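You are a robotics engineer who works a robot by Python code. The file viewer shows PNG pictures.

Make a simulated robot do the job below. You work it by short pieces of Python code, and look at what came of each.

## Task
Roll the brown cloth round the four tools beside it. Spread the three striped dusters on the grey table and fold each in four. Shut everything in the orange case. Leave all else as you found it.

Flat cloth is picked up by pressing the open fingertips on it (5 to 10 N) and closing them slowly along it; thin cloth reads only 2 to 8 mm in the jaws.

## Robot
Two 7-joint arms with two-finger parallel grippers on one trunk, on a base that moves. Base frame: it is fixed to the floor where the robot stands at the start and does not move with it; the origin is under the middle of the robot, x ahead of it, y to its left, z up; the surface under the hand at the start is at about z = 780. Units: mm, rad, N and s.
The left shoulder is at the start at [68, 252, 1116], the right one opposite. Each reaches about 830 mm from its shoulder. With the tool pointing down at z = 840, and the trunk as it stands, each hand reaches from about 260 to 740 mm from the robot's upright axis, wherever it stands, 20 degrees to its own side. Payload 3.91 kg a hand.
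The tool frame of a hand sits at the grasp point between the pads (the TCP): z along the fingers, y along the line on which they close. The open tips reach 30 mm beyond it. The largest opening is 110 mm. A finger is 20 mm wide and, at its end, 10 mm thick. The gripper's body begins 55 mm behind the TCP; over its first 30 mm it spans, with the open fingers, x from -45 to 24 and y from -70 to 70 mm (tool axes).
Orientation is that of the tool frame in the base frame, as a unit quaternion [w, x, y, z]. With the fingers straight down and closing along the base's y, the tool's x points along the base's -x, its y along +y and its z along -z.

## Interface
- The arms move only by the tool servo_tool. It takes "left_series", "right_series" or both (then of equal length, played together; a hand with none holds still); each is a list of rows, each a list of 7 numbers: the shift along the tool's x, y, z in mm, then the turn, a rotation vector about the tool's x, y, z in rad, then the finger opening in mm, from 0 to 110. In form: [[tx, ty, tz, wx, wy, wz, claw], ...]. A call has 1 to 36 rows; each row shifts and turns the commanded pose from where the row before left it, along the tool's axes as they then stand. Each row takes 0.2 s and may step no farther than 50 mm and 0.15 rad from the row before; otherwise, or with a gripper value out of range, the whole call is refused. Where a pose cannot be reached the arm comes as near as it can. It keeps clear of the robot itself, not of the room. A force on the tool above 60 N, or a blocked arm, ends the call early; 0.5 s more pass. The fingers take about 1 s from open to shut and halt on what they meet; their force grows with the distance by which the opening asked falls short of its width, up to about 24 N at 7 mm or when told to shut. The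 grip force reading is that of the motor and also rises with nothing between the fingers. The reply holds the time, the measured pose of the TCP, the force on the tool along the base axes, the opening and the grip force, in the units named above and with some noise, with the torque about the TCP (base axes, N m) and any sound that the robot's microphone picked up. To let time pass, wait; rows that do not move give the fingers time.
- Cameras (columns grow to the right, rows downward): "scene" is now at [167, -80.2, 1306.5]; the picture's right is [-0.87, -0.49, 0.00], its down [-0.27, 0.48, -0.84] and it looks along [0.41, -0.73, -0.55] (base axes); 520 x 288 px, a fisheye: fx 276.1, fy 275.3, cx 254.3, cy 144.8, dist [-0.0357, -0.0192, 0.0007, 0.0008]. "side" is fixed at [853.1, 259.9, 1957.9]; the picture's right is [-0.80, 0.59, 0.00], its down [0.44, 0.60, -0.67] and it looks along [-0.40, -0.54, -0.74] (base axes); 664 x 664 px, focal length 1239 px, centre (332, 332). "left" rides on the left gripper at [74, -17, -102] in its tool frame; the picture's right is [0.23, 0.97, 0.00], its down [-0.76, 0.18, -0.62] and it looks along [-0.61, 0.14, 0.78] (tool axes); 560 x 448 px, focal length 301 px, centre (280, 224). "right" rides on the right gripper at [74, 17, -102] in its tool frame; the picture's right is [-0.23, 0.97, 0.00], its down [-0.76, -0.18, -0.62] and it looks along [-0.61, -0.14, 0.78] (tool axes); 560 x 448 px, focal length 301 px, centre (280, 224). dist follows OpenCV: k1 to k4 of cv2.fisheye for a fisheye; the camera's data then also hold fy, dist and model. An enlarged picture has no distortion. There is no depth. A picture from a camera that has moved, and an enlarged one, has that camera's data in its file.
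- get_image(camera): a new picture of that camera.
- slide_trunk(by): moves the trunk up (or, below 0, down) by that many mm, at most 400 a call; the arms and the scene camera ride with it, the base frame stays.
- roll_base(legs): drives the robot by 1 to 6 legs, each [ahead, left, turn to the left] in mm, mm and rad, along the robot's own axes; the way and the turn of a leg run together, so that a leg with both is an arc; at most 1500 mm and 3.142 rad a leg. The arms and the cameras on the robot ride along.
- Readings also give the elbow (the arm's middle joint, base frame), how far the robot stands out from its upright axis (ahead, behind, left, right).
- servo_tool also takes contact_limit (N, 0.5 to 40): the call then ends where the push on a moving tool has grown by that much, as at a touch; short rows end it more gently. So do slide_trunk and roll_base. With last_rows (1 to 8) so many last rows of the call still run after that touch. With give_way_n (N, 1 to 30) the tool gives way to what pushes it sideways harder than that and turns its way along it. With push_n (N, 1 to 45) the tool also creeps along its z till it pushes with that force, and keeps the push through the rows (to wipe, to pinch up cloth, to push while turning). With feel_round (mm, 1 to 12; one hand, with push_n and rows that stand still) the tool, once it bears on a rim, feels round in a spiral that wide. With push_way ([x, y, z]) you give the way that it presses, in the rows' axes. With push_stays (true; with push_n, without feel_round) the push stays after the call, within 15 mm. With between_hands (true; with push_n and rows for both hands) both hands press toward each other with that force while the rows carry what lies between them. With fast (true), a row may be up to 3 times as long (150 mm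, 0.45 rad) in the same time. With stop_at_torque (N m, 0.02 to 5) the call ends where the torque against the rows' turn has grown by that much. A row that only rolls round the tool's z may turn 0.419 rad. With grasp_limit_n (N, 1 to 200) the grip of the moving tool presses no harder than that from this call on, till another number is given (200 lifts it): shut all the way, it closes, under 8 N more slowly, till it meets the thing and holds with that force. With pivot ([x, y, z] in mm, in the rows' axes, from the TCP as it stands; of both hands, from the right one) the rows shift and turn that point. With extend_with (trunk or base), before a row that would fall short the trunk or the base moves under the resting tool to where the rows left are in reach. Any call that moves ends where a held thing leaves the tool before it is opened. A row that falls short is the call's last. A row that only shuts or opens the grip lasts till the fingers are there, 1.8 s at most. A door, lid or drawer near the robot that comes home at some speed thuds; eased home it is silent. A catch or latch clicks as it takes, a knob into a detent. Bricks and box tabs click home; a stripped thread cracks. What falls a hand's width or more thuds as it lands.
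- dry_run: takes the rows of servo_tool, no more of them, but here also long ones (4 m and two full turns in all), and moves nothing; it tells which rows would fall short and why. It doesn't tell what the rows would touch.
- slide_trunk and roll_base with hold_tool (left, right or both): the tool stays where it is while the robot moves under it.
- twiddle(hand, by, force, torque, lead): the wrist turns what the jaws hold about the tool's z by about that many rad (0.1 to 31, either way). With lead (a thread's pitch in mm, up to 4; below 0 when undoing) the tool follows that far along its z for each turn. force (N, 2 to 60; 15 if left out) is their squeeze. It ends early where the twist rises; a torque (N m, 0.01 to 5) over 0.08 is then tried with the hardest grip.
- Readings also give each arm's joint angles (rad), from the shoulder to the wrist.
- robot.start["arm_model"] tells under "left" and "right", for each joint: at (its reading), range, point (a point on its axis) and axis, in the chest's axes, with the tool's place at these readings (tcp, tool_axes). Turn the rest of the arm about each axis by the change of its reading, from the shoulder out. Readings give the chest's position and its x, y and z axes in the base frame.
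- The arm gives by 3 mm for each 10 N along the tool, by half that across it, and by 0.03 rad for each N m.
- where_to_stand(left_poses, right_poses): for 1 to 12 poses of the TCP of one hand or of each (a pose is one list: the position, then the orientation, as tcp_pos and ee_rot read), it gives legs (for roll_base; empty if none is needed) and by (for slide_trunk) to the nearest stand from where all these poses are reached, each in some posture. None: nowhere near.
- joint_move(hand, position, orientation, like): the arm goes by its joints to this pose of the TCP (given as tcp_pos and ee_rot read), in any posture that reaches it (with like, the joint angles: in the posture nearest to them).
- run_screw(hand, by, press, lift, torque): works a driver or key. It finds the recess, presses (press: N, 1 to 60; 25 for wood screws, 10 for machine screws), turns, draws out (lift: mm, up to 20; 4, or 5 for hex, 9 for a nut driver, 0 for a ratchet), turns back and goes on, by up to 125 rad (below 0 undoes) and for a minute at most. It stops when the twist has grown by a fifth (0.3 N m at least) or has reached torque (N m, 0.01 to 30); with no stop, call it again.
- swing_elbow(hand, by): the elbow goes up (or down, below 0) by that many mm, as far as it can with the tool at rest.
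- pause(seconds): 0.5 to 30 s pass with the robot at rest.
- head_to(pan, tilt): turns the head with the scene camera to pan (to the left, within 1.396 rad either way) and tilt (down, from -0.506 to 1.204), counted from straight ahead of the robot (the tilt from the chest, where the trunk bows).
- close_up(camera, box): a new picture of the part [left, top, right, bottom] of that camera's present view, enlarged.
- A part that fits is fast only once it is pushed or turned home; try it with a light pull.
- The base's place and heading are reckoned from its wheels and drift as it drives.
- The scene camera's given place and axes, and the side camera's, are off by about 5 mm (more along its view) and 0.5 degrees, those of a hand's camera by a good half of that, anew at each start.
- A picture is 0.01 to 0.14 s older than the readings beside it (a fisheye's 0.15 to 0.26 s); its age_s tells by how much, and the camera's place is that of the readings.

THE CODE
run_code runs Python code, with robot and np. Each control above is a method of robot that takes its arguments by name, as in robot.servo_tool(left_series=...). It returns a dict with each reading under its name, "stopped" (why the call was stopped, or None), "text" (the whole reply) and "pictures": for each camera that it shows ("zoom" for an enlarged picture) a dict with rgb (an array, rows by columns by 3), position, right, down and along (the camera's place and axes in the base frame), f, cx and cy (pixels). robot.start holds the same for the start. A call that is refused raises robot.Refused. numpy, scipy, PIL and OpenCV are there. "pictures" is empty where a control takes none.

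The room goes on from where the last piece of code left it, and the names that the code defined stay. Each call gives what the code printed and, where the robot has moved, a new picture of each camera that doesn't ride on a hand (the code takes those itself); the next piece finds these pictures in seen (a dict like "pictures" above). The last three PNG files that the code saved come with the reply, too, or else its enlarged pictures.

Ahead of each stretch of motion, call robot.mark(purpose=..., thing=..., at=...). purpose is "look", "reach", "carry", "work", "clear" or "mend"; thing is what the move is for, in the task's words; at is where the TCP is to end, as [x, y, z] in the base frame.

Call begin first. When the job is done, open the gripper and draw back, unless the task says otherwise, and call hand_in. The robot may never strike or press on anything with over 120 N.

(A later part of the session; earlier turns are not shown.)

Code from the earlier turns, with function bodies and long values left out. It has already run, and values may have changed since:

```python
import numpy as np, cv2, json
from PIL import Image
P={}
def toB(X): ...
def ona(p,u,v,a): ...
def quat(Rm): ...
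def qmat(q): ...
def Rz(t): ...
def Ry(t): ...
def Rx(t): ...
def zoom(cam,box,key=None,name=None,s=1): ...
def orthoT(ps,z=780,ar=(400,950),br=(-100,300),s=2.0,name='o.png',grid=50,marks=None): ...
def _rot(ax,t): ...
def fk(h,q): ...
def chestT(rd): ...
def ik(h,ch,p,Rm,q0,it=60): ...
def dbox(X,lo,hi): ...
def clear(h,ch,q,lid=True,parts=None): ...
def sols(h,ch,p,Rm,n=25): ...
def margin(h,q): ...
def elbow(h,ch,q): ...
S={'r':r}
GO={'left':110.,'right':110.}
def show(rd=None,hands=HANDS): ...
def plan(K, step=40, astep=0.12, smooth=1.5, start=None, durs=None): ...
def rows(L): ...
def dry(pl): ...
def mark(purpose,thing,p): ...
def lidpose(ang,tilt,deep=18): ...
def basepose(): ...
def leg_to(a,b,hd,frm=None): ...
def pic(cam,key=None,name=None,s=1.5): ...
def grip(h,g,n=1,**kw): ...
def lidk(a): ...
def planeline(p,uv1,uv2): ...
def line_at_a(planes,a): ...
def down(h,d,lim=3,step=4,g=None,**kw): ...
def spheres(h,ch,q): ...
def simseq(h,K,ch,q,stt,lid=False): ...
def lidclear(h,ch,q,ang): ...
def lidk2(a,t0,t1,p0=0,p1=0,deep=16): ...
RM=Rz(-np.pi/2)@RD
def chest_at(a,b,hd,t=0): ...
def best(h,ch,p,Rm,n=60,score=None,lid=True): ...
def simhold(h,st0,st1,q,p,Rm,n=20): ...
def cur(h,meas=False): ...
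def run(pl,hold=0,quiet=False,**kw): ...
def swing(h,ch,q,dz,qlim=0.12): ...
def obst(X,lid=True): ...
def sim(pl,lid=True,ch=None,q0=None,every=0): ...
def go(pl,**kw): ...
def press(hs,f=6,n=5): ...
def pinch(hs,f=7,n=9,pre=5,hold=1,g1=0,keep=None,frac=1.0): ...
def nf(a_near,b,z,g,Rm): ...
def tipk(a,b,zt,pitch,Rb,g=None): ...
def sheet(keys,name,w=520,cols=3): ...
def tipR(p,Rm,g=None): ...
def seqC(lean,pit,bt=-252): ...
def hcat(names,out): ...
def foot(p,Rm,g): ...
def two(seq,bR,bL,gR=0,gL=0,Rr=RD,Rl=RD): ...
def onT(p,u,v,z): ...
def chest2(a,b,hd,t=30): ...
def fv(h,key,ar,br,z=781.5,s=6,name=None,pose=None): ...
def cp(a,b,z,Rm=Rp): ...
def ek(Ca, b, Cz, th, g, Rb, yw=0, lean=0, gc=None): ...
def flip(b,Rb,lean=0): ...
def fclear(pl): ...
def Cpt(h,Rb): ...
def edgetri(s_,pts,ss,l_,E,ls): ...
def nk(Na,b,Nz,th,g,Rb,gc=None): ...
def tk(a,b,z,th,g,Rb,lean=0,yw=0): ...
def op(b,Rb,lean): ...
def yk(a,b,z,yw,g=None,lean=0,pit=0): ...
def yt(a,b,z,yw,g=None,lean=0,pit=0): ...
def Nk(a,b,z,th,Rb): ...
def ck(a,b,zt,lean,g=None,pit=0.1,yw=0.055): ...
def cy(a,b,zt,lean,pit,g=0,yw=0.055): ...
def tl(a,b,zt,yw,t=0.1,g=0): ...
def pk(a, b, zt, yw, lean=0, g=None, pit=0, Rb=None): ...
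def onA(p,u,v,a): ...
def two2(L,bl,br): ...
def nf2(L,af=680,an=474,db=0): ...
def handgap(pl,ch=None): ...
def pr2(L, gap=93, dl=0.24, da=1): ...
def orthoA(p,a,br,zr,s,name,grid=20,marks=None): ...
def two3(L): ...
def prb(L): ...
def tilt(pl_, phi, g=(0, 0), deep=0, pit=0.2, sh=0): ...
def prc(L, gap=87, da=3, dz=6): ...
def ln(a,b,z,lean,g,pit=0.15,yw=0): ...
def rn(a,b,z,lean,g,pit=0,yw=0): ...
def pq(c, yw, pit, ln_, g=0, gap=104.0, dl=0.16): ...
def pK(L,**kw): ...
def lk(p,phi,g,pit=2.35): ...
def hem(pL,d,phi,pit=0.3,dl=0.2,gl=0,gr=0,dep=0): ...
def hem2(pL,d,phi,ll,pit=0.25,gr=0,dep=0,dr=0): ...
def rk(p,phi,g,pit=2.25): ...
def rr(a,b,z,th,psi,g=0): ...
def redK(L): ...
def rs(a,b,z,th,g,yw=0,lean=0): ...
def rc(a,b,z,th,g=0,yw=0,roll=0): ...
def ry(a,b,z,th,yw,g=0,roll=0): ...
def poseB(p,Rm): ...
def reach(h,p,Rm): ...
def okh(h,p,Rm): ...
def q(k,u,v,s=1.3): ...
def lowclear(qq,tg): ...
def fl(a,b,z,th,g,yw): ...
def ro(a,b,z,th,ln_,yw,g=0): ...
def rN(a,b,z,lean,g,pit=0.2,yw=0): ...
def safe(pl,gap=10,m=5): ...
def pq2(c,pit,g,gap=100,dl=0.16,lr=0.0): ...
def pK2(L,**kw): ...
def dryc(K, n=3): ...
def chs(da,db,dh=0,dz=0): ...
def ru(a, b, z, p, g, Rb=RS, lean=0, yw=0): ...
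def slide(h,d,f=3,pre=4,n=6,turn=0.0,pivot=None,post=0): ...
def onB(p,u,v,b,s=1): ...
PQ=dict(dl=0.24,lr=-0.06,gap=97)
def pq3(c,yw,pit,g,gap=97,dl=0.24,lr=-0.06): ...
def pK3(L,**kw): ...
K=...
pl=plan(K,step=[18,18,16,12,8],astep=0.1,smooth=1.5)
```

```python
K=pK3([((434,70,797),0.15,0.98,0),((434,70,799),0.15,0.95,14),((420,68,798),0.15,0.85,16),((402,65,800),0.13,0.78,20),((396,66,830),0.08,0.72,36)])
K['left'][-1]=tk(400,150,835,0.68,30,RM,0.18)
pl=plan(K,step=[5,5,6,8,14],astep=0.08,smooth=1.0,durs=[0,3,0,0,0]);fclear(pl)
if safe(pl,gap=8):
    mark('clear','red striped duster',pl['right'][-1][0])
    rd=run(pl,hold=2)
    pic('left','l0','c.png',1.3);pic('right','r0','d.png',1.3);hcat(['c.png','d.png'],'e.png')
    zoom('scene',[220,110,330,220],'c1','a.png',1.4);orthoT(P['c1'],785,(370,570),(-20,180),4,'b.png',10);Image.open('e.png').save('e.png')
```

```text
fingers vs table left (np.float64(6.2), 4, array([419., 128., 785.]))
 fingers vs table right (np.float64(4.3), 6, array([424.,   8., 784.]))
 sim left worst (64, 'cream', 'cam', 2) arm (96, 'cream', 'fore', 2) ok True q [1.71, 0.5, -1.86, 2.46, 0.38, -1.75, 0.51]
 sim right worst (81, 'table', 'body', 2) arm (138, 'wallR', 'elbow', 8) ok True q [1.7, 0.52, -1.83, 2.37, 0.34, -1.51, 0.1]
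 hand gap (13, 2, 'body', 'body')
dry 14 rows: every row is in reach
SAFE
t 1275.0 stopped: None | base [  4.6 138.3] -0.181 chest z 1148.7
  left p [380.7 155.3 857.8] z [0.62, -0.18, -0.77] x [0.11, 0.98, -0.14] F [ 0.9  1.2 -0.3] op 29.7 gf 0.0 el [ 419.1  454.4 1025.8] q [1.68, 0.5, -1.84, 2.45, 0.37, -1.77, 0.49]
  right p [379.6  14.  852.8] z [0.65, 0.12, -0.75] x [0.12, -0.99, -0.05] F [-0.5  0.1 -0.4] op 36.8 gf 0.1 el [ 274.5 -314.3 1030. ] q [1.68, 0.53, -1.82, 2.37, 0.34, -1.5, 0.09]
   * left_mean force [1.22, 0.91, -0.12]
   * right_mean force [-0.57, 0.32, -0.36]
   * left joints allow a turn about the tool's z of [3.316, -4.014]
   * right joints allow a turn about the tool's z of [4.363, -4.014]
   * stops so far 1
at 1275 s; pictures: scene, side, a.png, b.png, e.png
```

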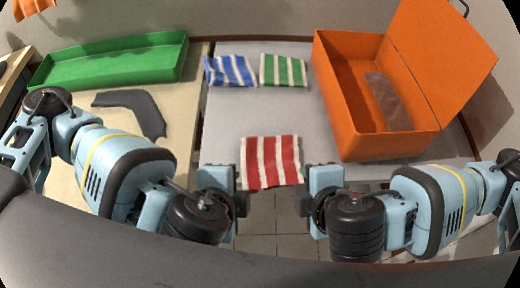

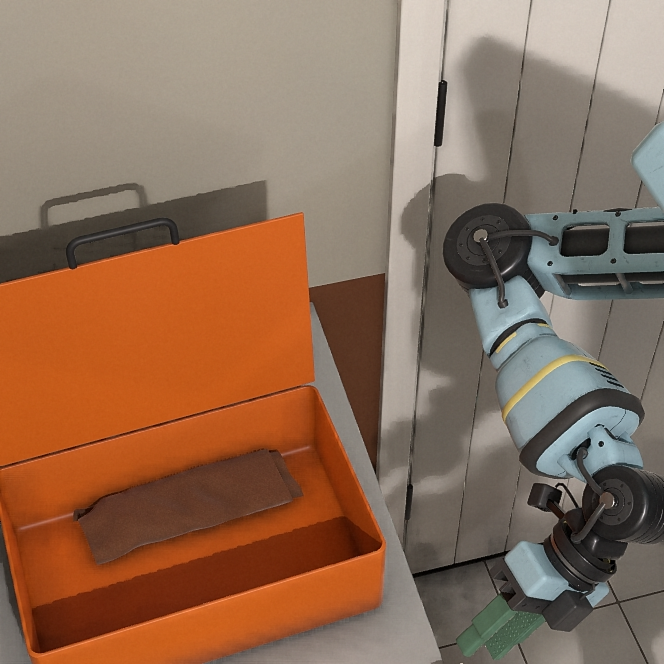

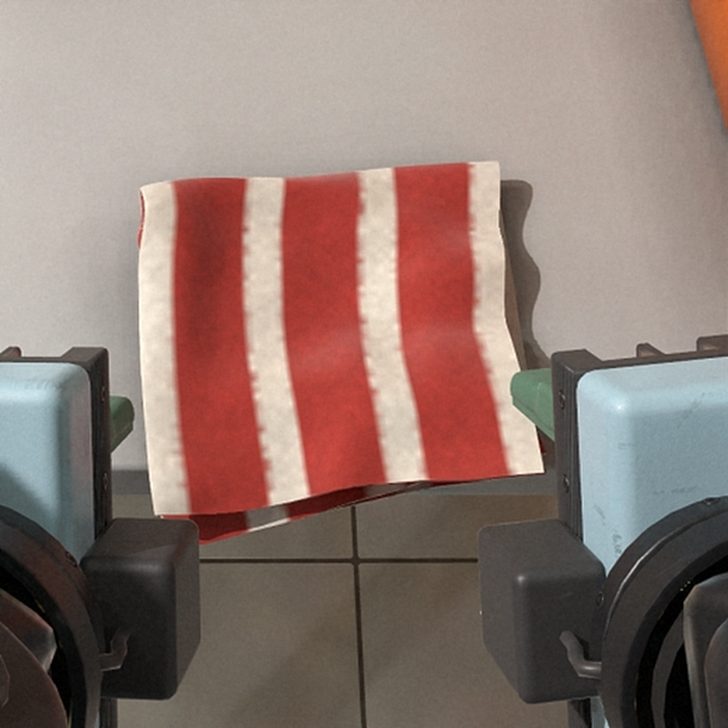

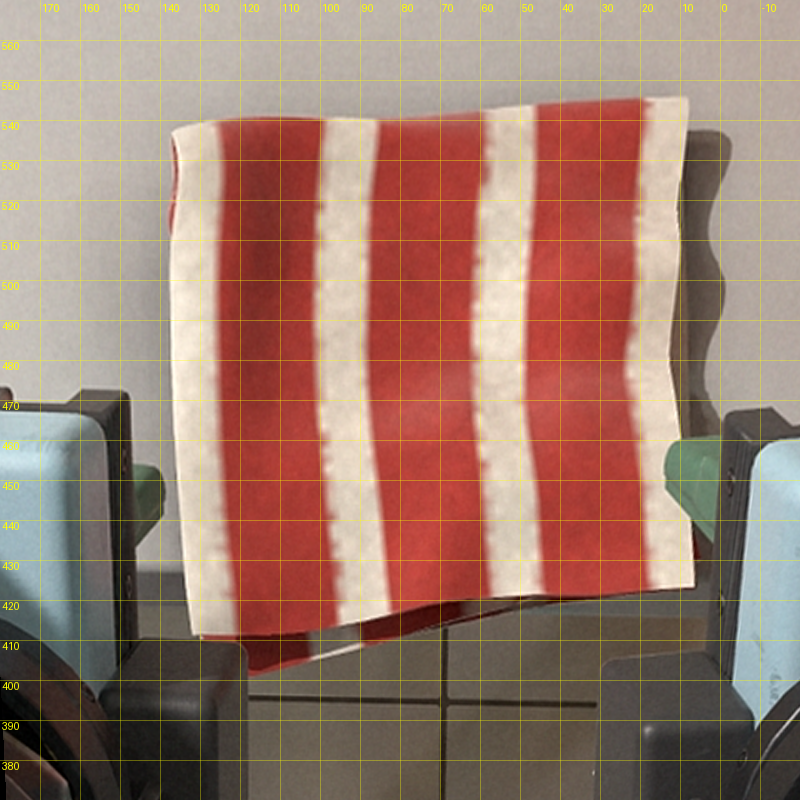

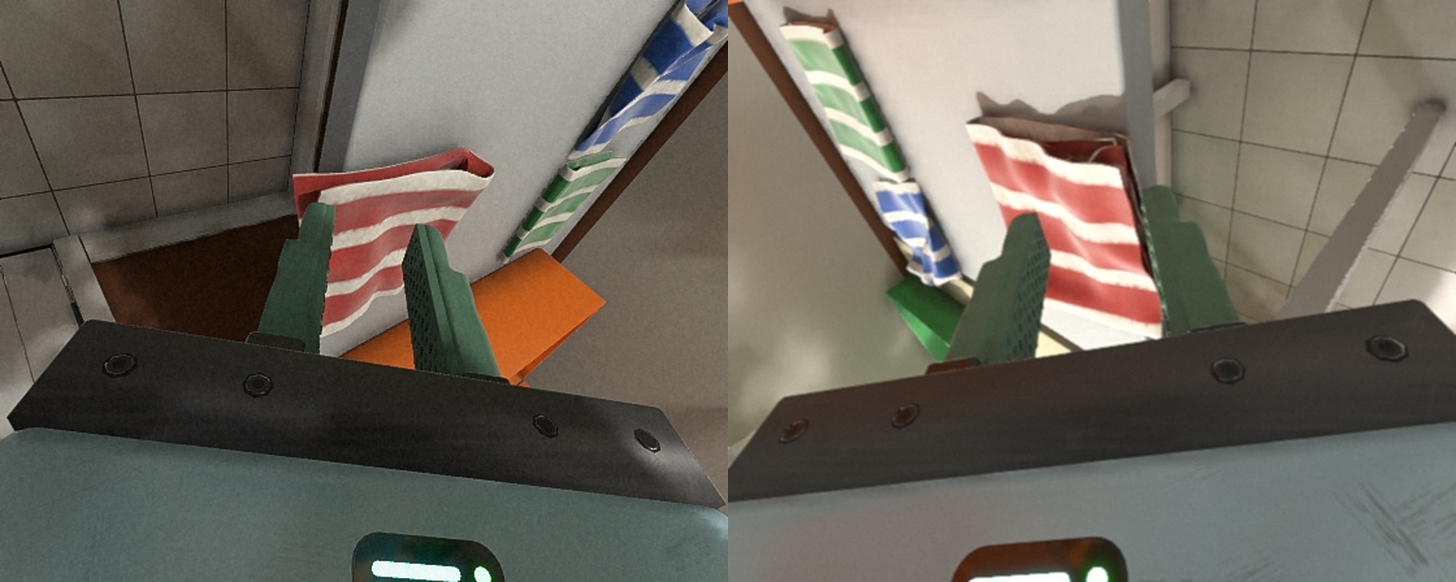

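```python
zoom('right',[175,70,335,170],'r1','d.png',1.6)
zoom('scene',[195,35,315,105],'c2','a.png',1.8)
zoom('side',[0,370,400,664],'s1','b.png',1.3)
```

```text
at 1275 s; pictures: d.png, a.png, b.png
```

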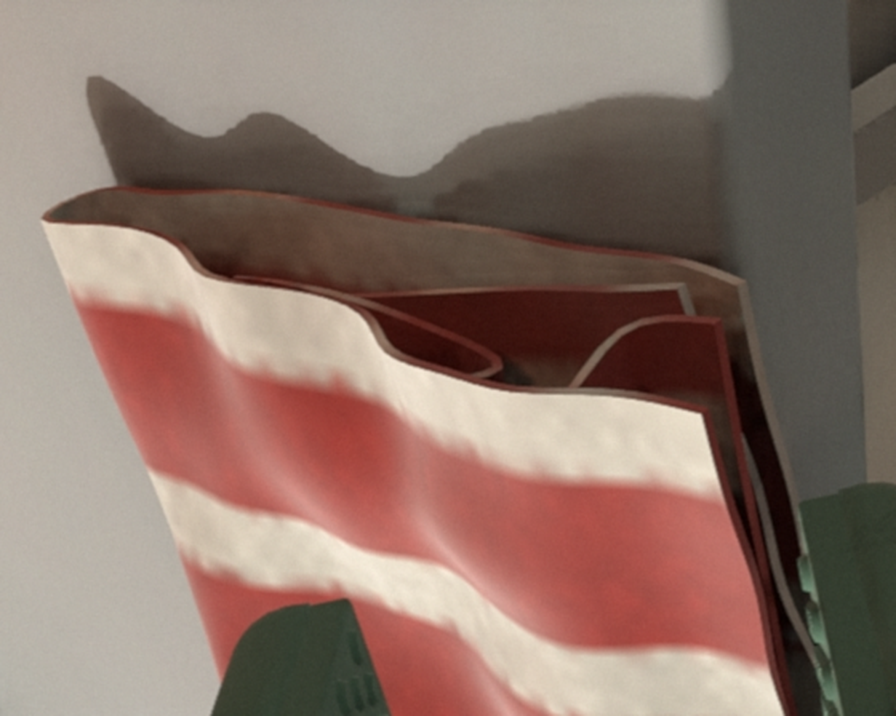

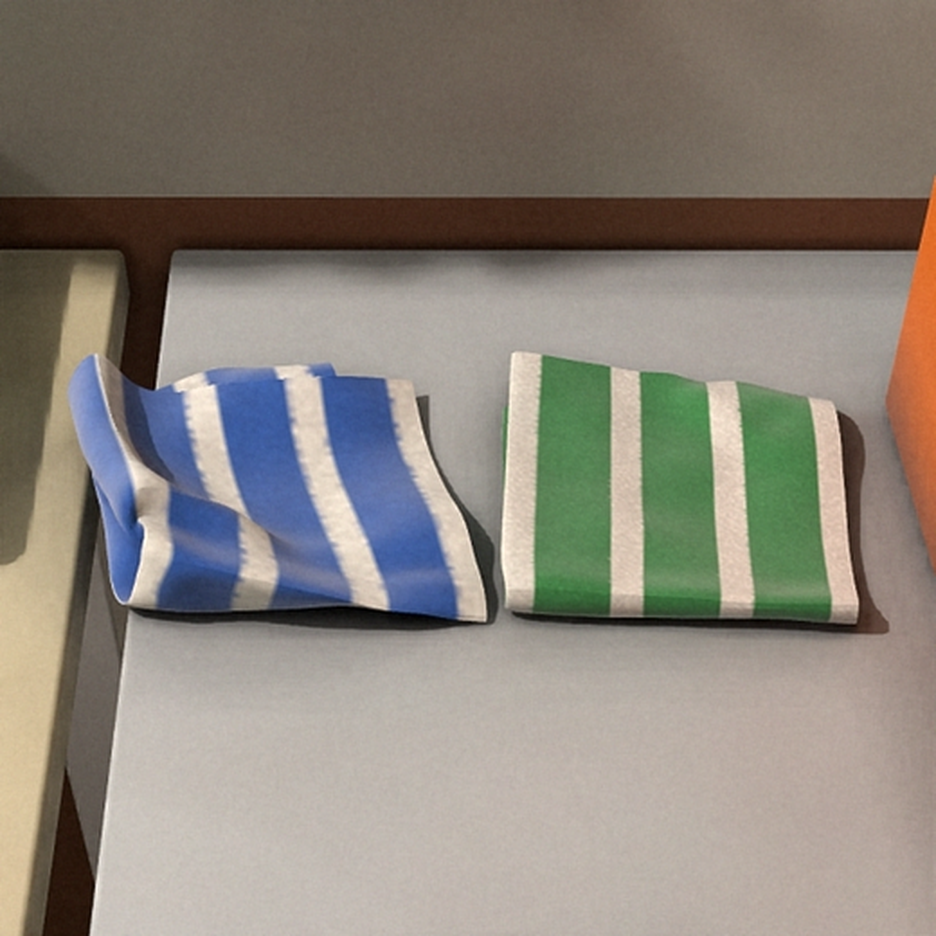

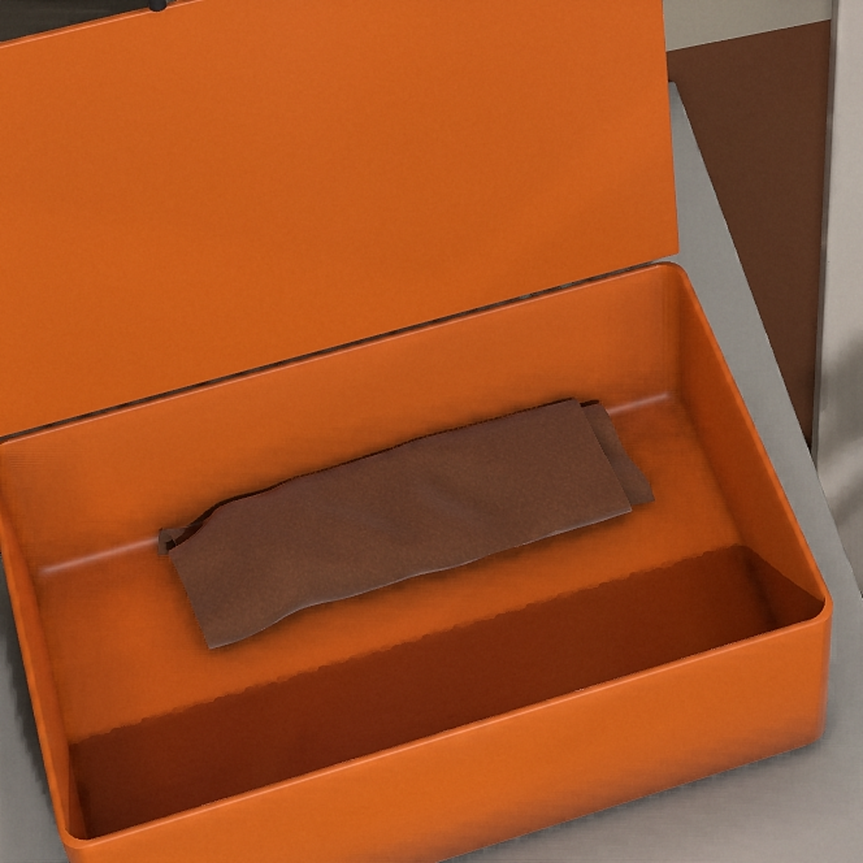

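```python
KR=[ru(432,40,825,0.78,62),ru(448,60,803,0.8,70),ru(461,62,797,0.8,70),ru(462,62,785,0.8,70)]
KL=[tk(440,180,870,0.55,24,RM,0.18),tk(520,195,875,0.5,16,RM,0.18),tk(590,195,875,0.5,12,RM,0.15),tk(620,190,872,0.5,12,RM,0.15)]
pl=plan({'left':KL,'right':KR},step=[24,30,30,12],astep=0.1,smooth=1.2,durs=[0,2,2,2]);fclear(pl)
if safe(pl,gap=8):
    mark('work','red striped duster',pl['right'][-1][0]+[-16,0,0])
    rd=run(pl,quiet=True)
    rd=slide('right',(-16,0),f=4,pre=5,n=4)
    pic('right','r0','d.png',1.3)
    zoom('scene',[220,110,330,220],'c1','a.png',1.4);orthoT(P['c1'],785,(370,570),(-20,180),4,'b.png',10)
```

```text
fingers vs table left (np.float64(55.7), 0, array([389., 161., 824.]))
 fingers vs table right (np.float64(5.0), 12, array([462.,  51., 785.]))
 sim left worst (109, 'cream', 'body', 0) arm (157, 'cream', 'fore', 0) ok True q [1.89, 0.7, -1.62, 1.85, 0.96, -1.22, -0.16]
 sim right worst (65, 'table', 'body', 12) arm (120, 'caseL', 'fore', 12) ok True q [1.55, 0.28, -1.89, 2.03, 0.15, -1.55, 0.2]
 hand gap (56, 0, 'body', 'body')
dry 12 rows: every row is in reach
SAFE
t 1280.1 stopped: None | base [  4.6 138.3] -0.181 chest z 1148.4
  right p [400.7  61.6 775.6] z [0.73, -0.0, -0.69] x [0.0, -1.0, 0.0] F [0.6 0.3 4.5] op 69.9 gf 2.3 el [ 288.7 -239.   972. ] q [1.53, 0.28, -1.92, 2.06, 0.1, -1.58, 0.22]
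   * right joints allow a turn about the tool's z of [4.014, -2.443]
   * stops so far 1
at 1280 s; pictures: scene, side, d.png, a.png, b.png
```

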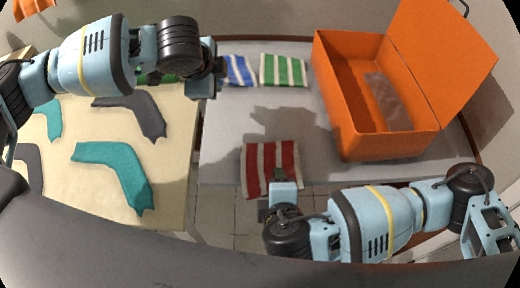

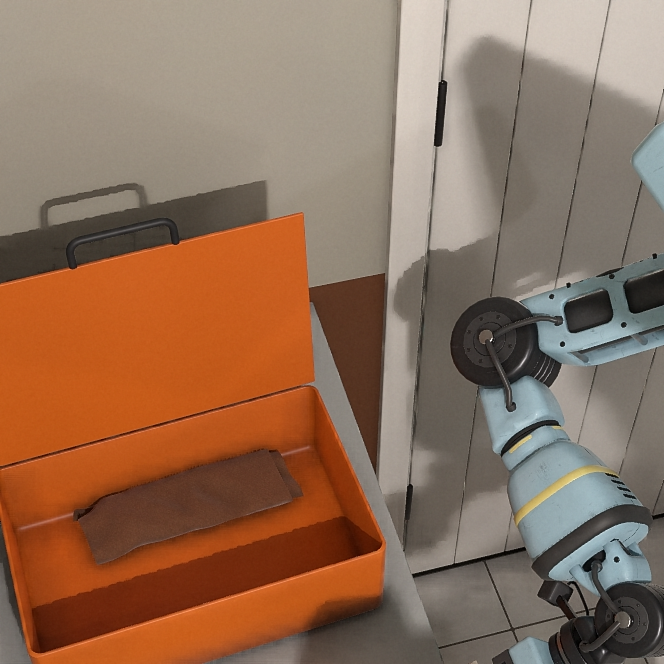

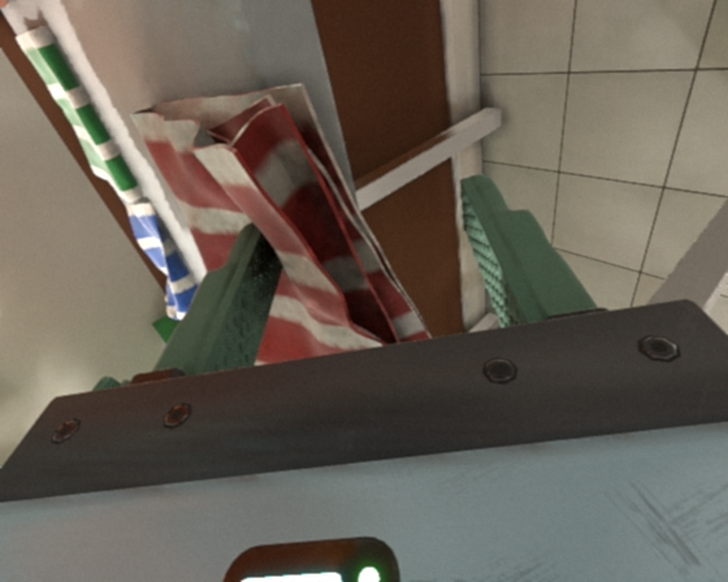

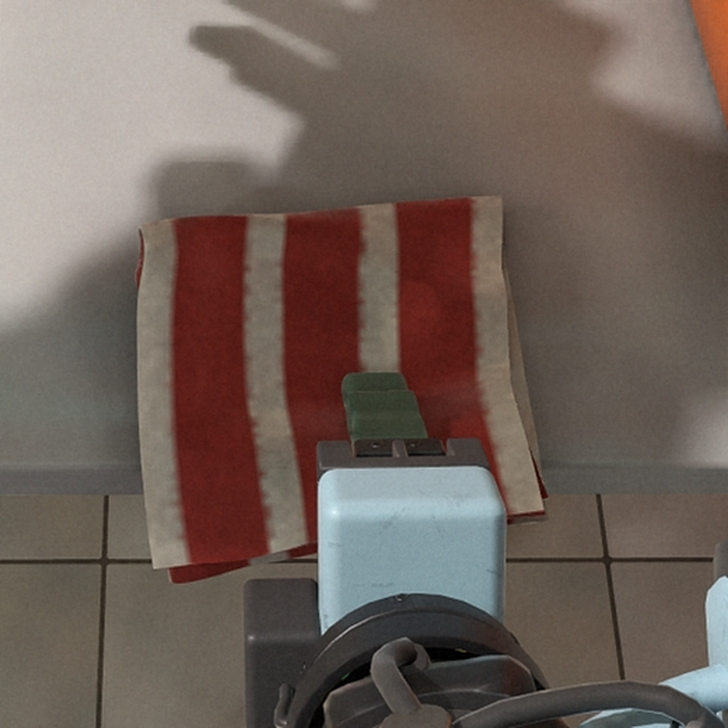

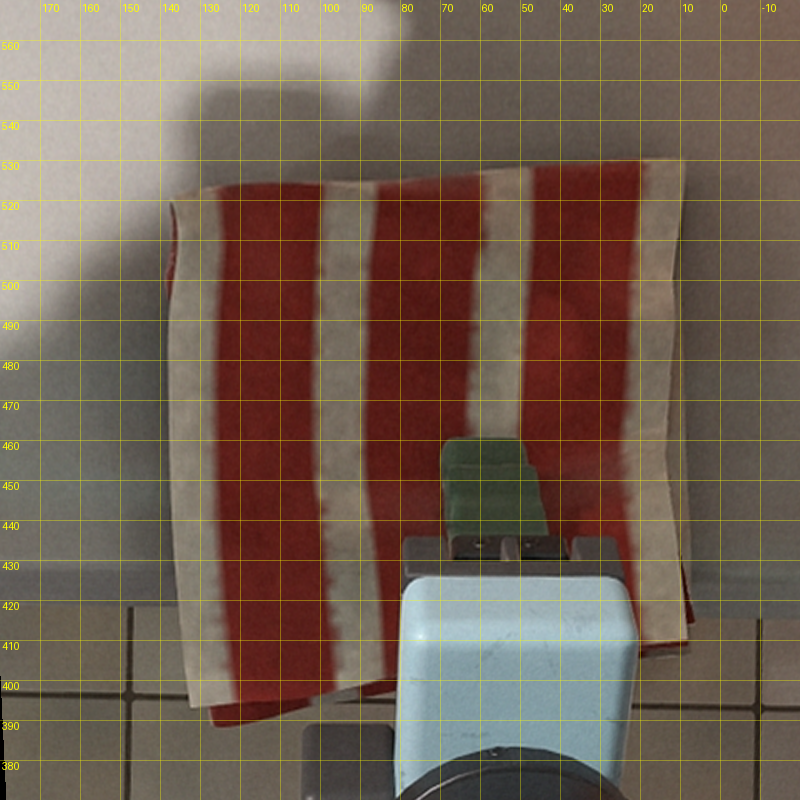

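```python
KR=[ru(446,62,792,0.85,64),rs(429,62,770,1.0,52,0.05),rs(423,62,778,1.0,34,0.05)]
pl=plan({'right':KR},step=[8,8,6],astep=0.08,smooth=1,durs=[0,0,2]);fclear(pl)
if safe(pl):
    mark('reach','red striped duster',pl['right'][-1][0])
    rd=run(pl,hold=1)
    zoom('right',[150,60,410,260],'r1','d.png',1.5)
```

```text
fingers vs table right (np.float64(0.0), 0, array([447.,  73., 779.]))
 sim right worst (72, 'table', 'body', 0) arm (131, 'caseL', 'fore', 0) ok True q [1.54, 0.29, -2.0, 2.11, -0.12, -1.63, 0.26]
dry 7 rows: every row is in reach
SAFE
t 1281.9 stopped: None | base [  4.6 138.3] -0.181 chest z 1148.4
  right p [397.   60.8 793.6] z [0.83, 0.04, -0.55] x [0.05, -1.0, 0.0] F [-0.5  0.  -0.4] op 33.6 gf 0.1 el [ 286.6 -242.   970.9] q [1.53, 0.3, -1.99, 2.11, -0.11, -1.63, 0.25]
   * right joints allow a turn about the tool's z of [4.014, -4.014]
   * stops so far 1
at 1282 s; pictures: scene, side, d.png
```

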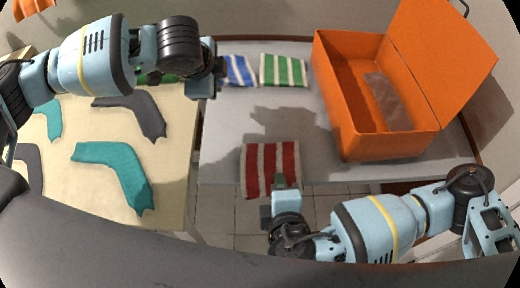

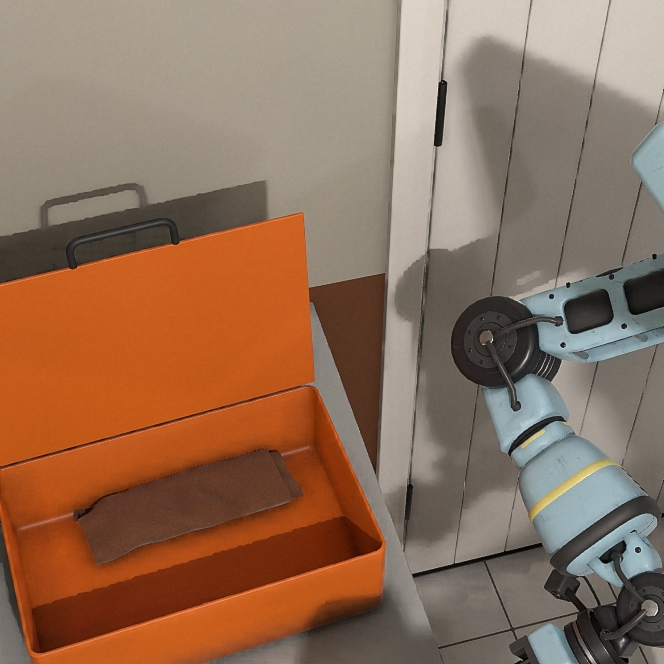

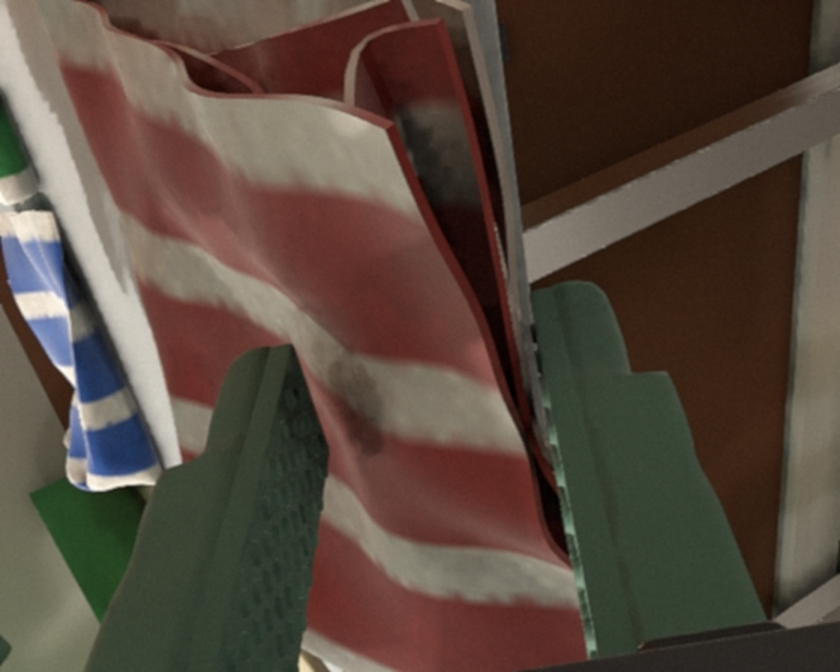

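```python
KR=[rs(421.5,62,784,1.0,13,0.05),rs(422.5,62,786,1.0,8,0.05)]
pl=plan({'right':KR},step=4,smooth=0.5,durs=[2,1])
rd=run(pl,quiet=True);rd=grip('right',0,2)
zoom('right',[150,60,410,260],'r1','d.png',1.5)
zoom('scene',[220,110,330,220],'c1');orthoT(P['c1'],785,(370,570),(-20,180),4,'b.png',10)
```

```text
t 1284.2 stopped: None | base [  4.6 138.3] -0.181 chest z 1148.4
  right p [396.9  61.1 802.2] z [0.84, 0.04, -0.54] x [0.05, -1.0, 0.0] F [-1.3  0.3  1.3] op 9.2 gf 24.3 el [ 287. -243.  974.] q [1.54, 0.3, -1.98, 2.13, -0.11, -1.65, 0.24]
   * left_mean force [0.99, 1.09, -0.14]
   * right_mean force [-1.14, 0.72, 0.33]
   * right joints allow a turn about the tool's z of [4.014, -4.014]
   * stops so far 1
at 1284 s; pictures: scene, side, d.png, b.png
```

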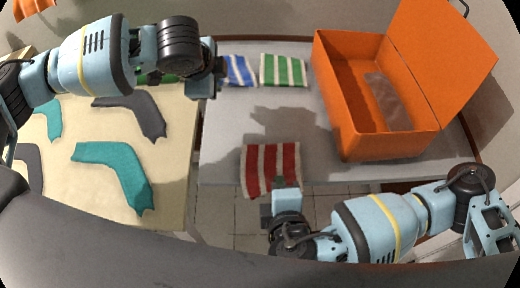

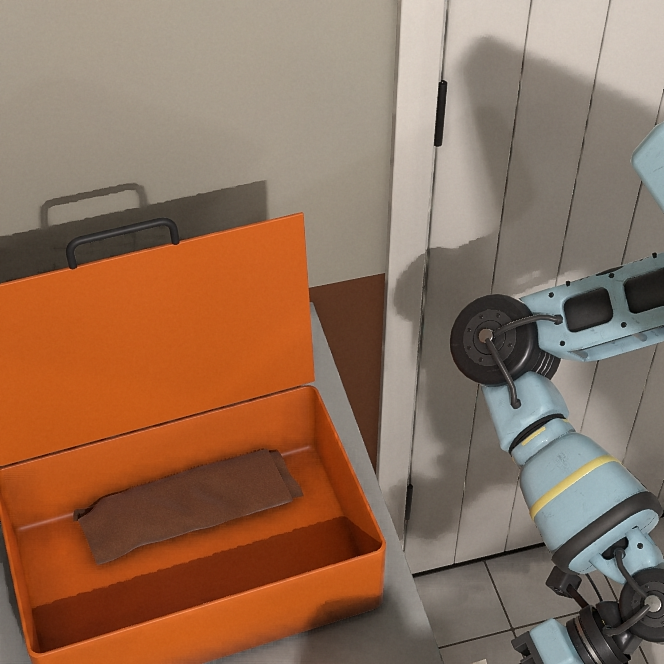

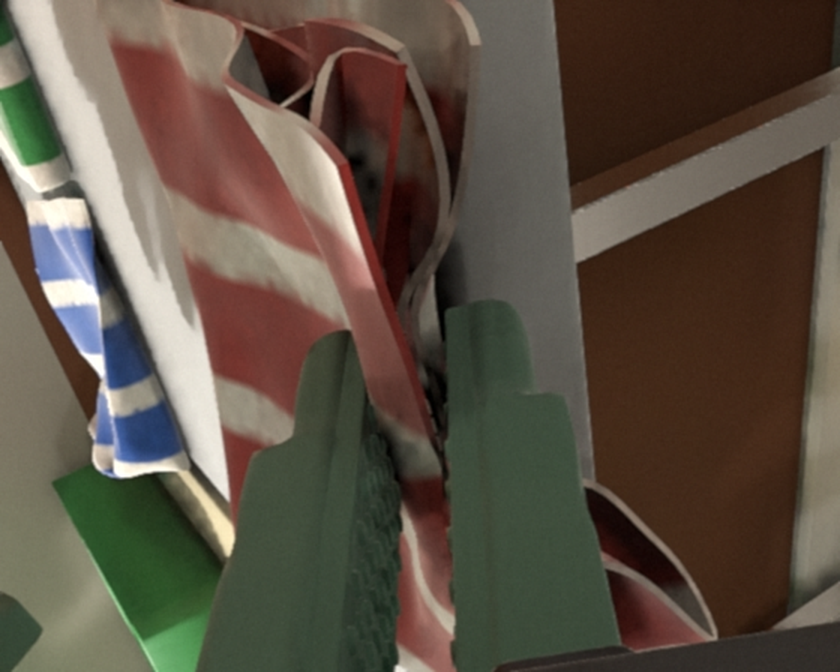

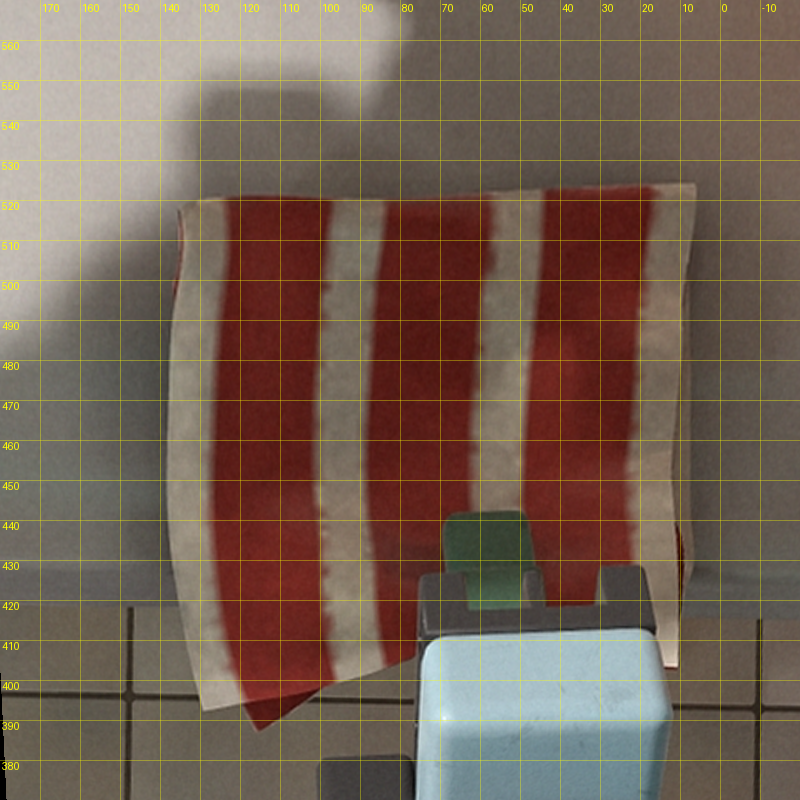

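```python
def rl(a,b,z,p,g,yw=0.0):
    # place the lower finger's inner tip edge
    u=Rz(yw)@np.array([np.cos(p),0,np.sin(p)]);t=np.array([a,b,z])+g/2*u
    return rs(*t,p,g,yw)
KR=[rl(419,62,781,1.02,18,0.05),rl(413,62,775,1.12,26,0.05)]
pl=plan({'right':KR},step=4,astep=0.05,smooth=0.5,durs=[2,2]);fclear(pl)
if safe(pl):
    mark('mend','red striped duster',pl['right'][-1][0])
    rd=run(pl,hold=2)
    zoom('right',[190,90,370,230],'r1','d.png',1.5)
    zoom('scene',[220,110,330,220],'c1');orthoT(P['c1'],785,(370,570),(-20,180),4,'b.png',10)
```

```text
fingers vs table right (np.float64(3.5), 2, array([420.,  51., 782.]))
 sim right worst (94, 'table', 'body', 2) arm (141, 'caseN', 'elbow', 0) ok True q [1.51, 0.28, -2.05, 2.11, -0.27, -1.69, 0.29]
dry 5 rows: every row is in reach
SAFE
t 1285.7 stopped: None | base [  4.6 138.3] -0.181 chest z 1148.7
  right p [392.2  60.5 799.8] z [0.9, 0.05, -0.44] x [0.05, -1.0, -0.01] F [-0.6  0.2 -0.3] op 26.2 gf 0.0 el [ 285.  -238.2  967. ] q [1.52, 0.28, -2.05, 2.11, -0.27, -1.69, 0.3]
   * left_mean force [1.01, 0.97, -0.18]
   * right_mean force [-0.61, 0.28, -0.38]
   * right joints allow a turn about the tool's z of [3.84, -4.014]
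   * stops so far 1
at 1286 s; pictures: scene, side, d.png, b.png
```

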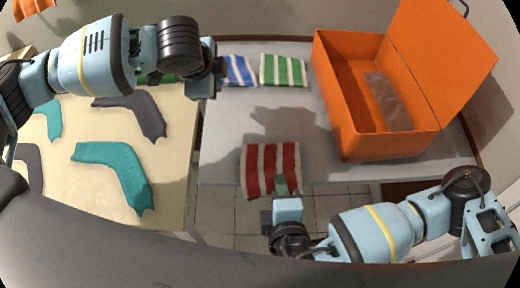

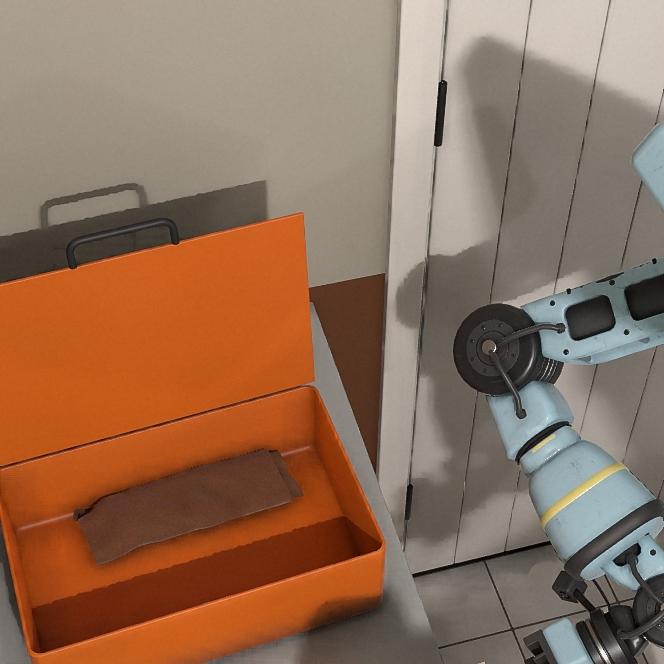

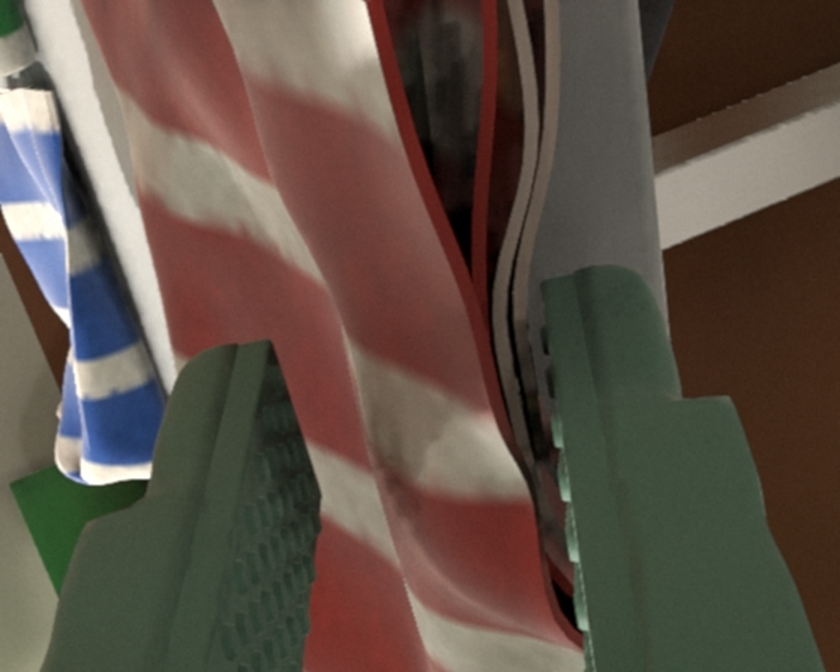

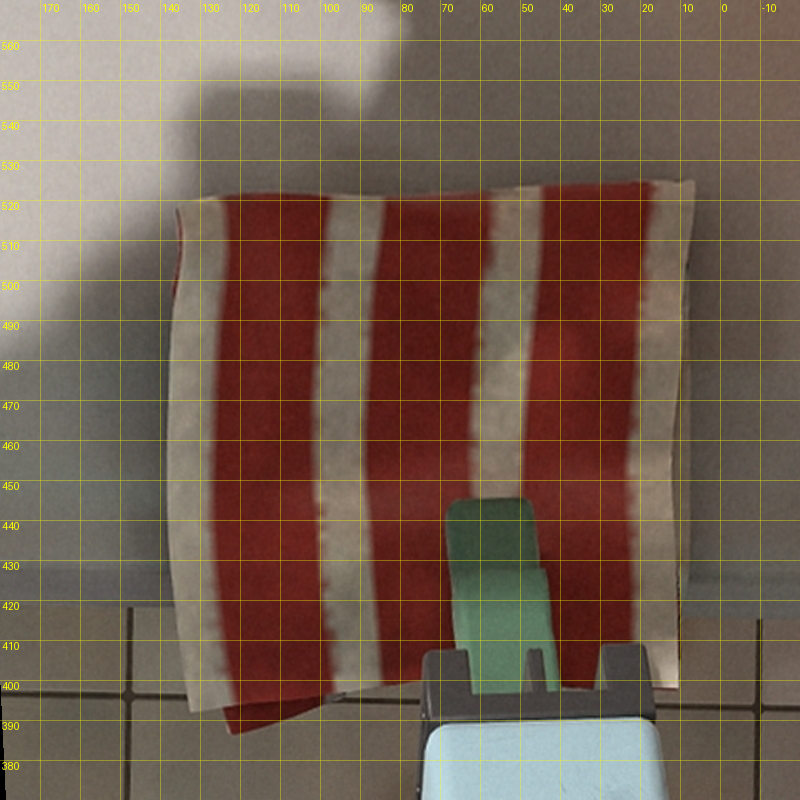

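```python
KR=[rl(413.5,62,779,1.12,14,0.05),rl(414,62,782,1.12,8,0.05)]
pl=plan({'right':KR},step=4,astep=0.05,smooth=0.5,durs=[2,1])
mark('reach','red striped duster',pl['right'][-1][0])
rd=run(pl,quiet=True);rd=grip('right',0,2)
zoom('right',[190,90,370,230],'r1','d.png',1.5)
zoom('scene',[220,110,330,220],'c1');orthoT(P['c1'],785,(370,570),(-20,180),4,'b.png',10)
```

```text
t 1292.4 stopped: None | base [  4.6 138.3] -0.181 chest z 1148.7
  right p [388.7  61.  798. ] z [0.9, 0.04, -0.43] x [0.05, -1.0, 0.0] F [-0.6  0.2 -0.6] op 8.5 gf 4.9 el [ 284.7 -236.3  964.9] q [1.51, 0.28, -2.06, 2.11, -0.28, -1.7, 0.3]
   * left_mean force [1.03, 1.0, -0.15]
   * right_mean force [-0.39, 0.36, -0.46]
   * right joints allow a turn about the tool's z of [3.84, -4.014]
   * stops so far 1
at 1292 s; pictures: scene, side, d.png, b.png
```

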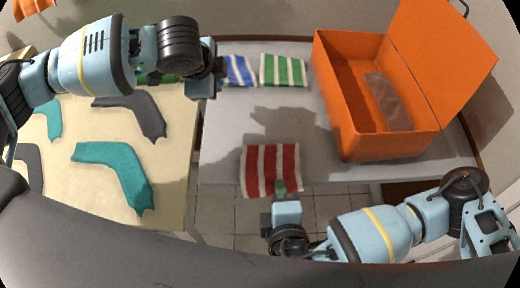

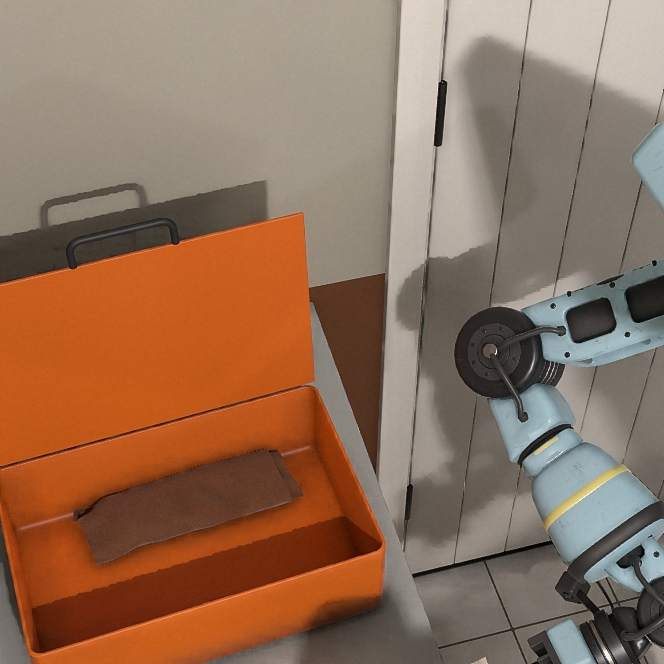

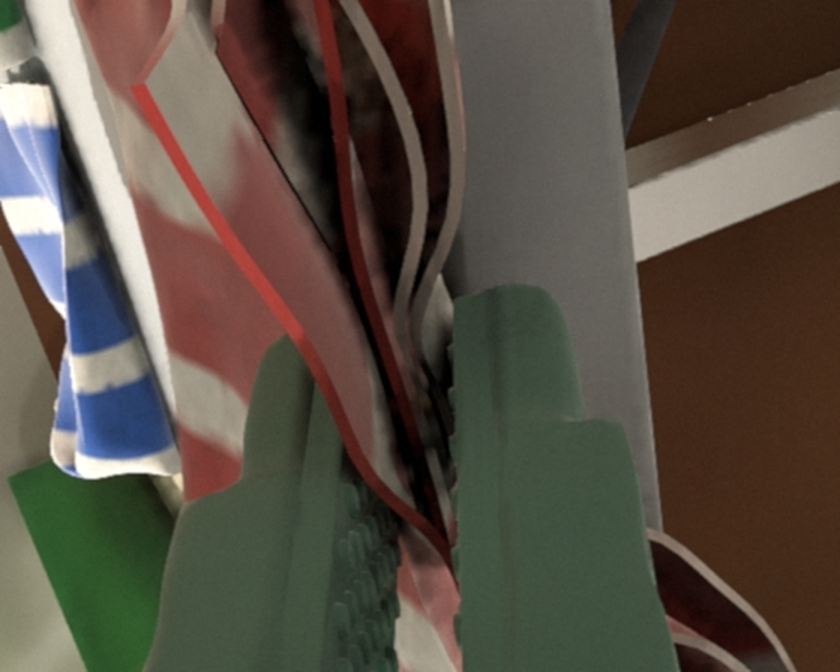

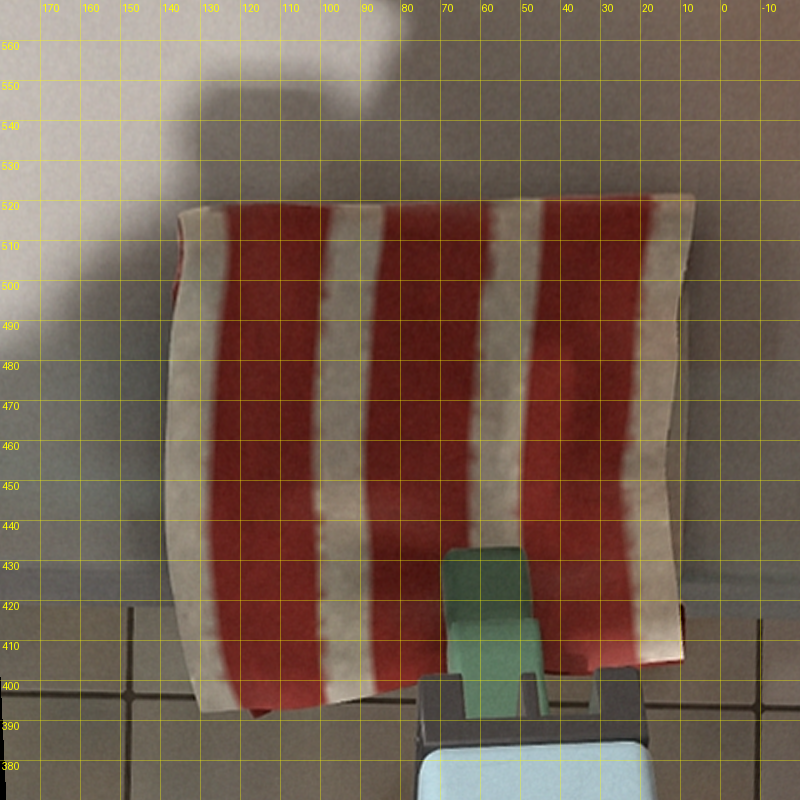

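```python
rd=robot.servo_tool(right_series=[[0,0,0,0,0,0,4.0],[0,0,0,0,0,0,0]]);S['r']=rd;GO['right']=0;show(rd,['right'])
zoom('right',[230,120,330,220],'r1','d.png',1.5)
```

```text
t 1293.4 stopped: None | base [  4.6 138.3] -0.181 chest z 1148.7
  right p [388.7  61.  798. ] z [0.9, 0.04, -0.43] x [0.05, -1.0, 0.0] F [-0.6  0.3 -0.5] op 6.2 gf 24.2 el [ 284.7 -236.3  964.9] q [1.51, 0.28, -2.07, 2.11, -0.28, -1.7, 0.3]
   * left_mean force [1.05, 0.96, -0.13]
   * right_mean force [-0.4, 0.39, -0.44]
   * right joints allow a turn about the tool's z of [3.84, -4.014]
   * stops so far 1
at 1293 s; pictures: scene, side, d.png
```

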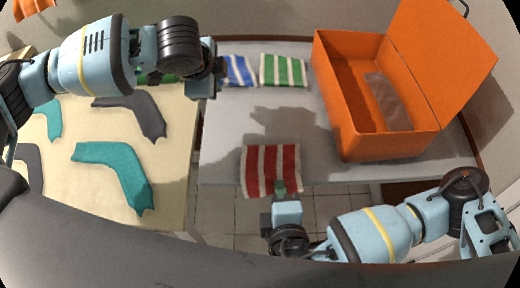

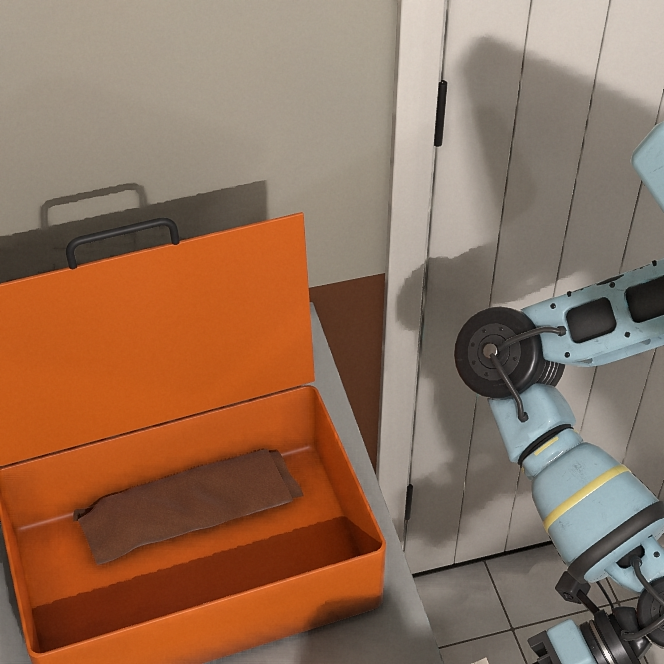

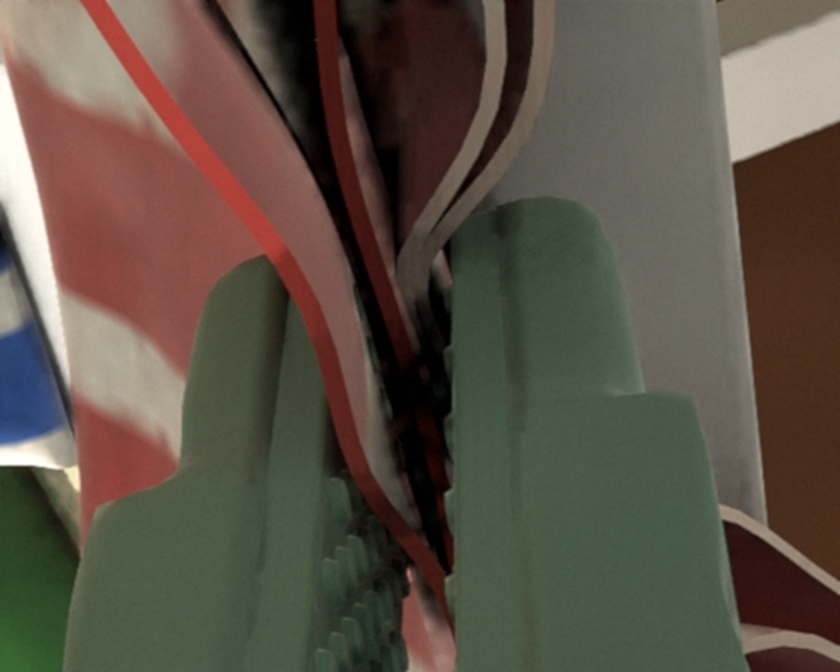

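```python
KR=[rs(420,62,800,1.1,0,0.05),rs(446,60,850,0.95,0,0.05),rs(490,55,900,0.75,0,0.05),rs(530,40,935,0.6,0,0.05)]
pl=plan({'right':KR},step=[10,16,18,18],astep=0.08,smooth=1.5)
if safe(pl):
    mark('carry','red striped duster',pl['right'][-1][0])
    rd=run(pl,hold=3)
    pic('left','l0','c.png',1.3);zoom('right',[150,0,450,260],'r1','d.png',1.3);hcat(['c.png','d.png'],'e.png')
    zoom('scene',[230,60,350,180],'c1','a.png',1.3);Image.open('e.png').save('e.png')
```

```text
sim right worst (100, 'table', 'body', 0) arm (110, 'lid', 'elbow', 14) ok True q [1.89, 0.34, -1.49, 1.93, 0.87, -1.51, -0.23]
dry 15 rows: every row is in reach
SAFE
t 1297.2 stopped: None | base [  4.6 138.3] -0.181 chest z 1147.6
  right p [513.9  39.3 959.3] z [0.56, 0.03, -0.83] x [0.06, -1.0, -0.0] F [-0.5  0.  -0.5] op 5.3 gf 24.1 el [ 323.4 -263.2 1096.3] q [1.89, 0.34, -1.49, 1.93, 0.88, -1.5, -0.24]
   * left_mean force [1.11, 0.89, -0.36]
   * right_mean force [-0.6, 0.27, -0.56]
   * right joints allow a turn about the tool's z of [4.189, -3.316]
   * stops so far 1
at 1297 s; pictures: scene, side, d.png, a.png, e.png
```

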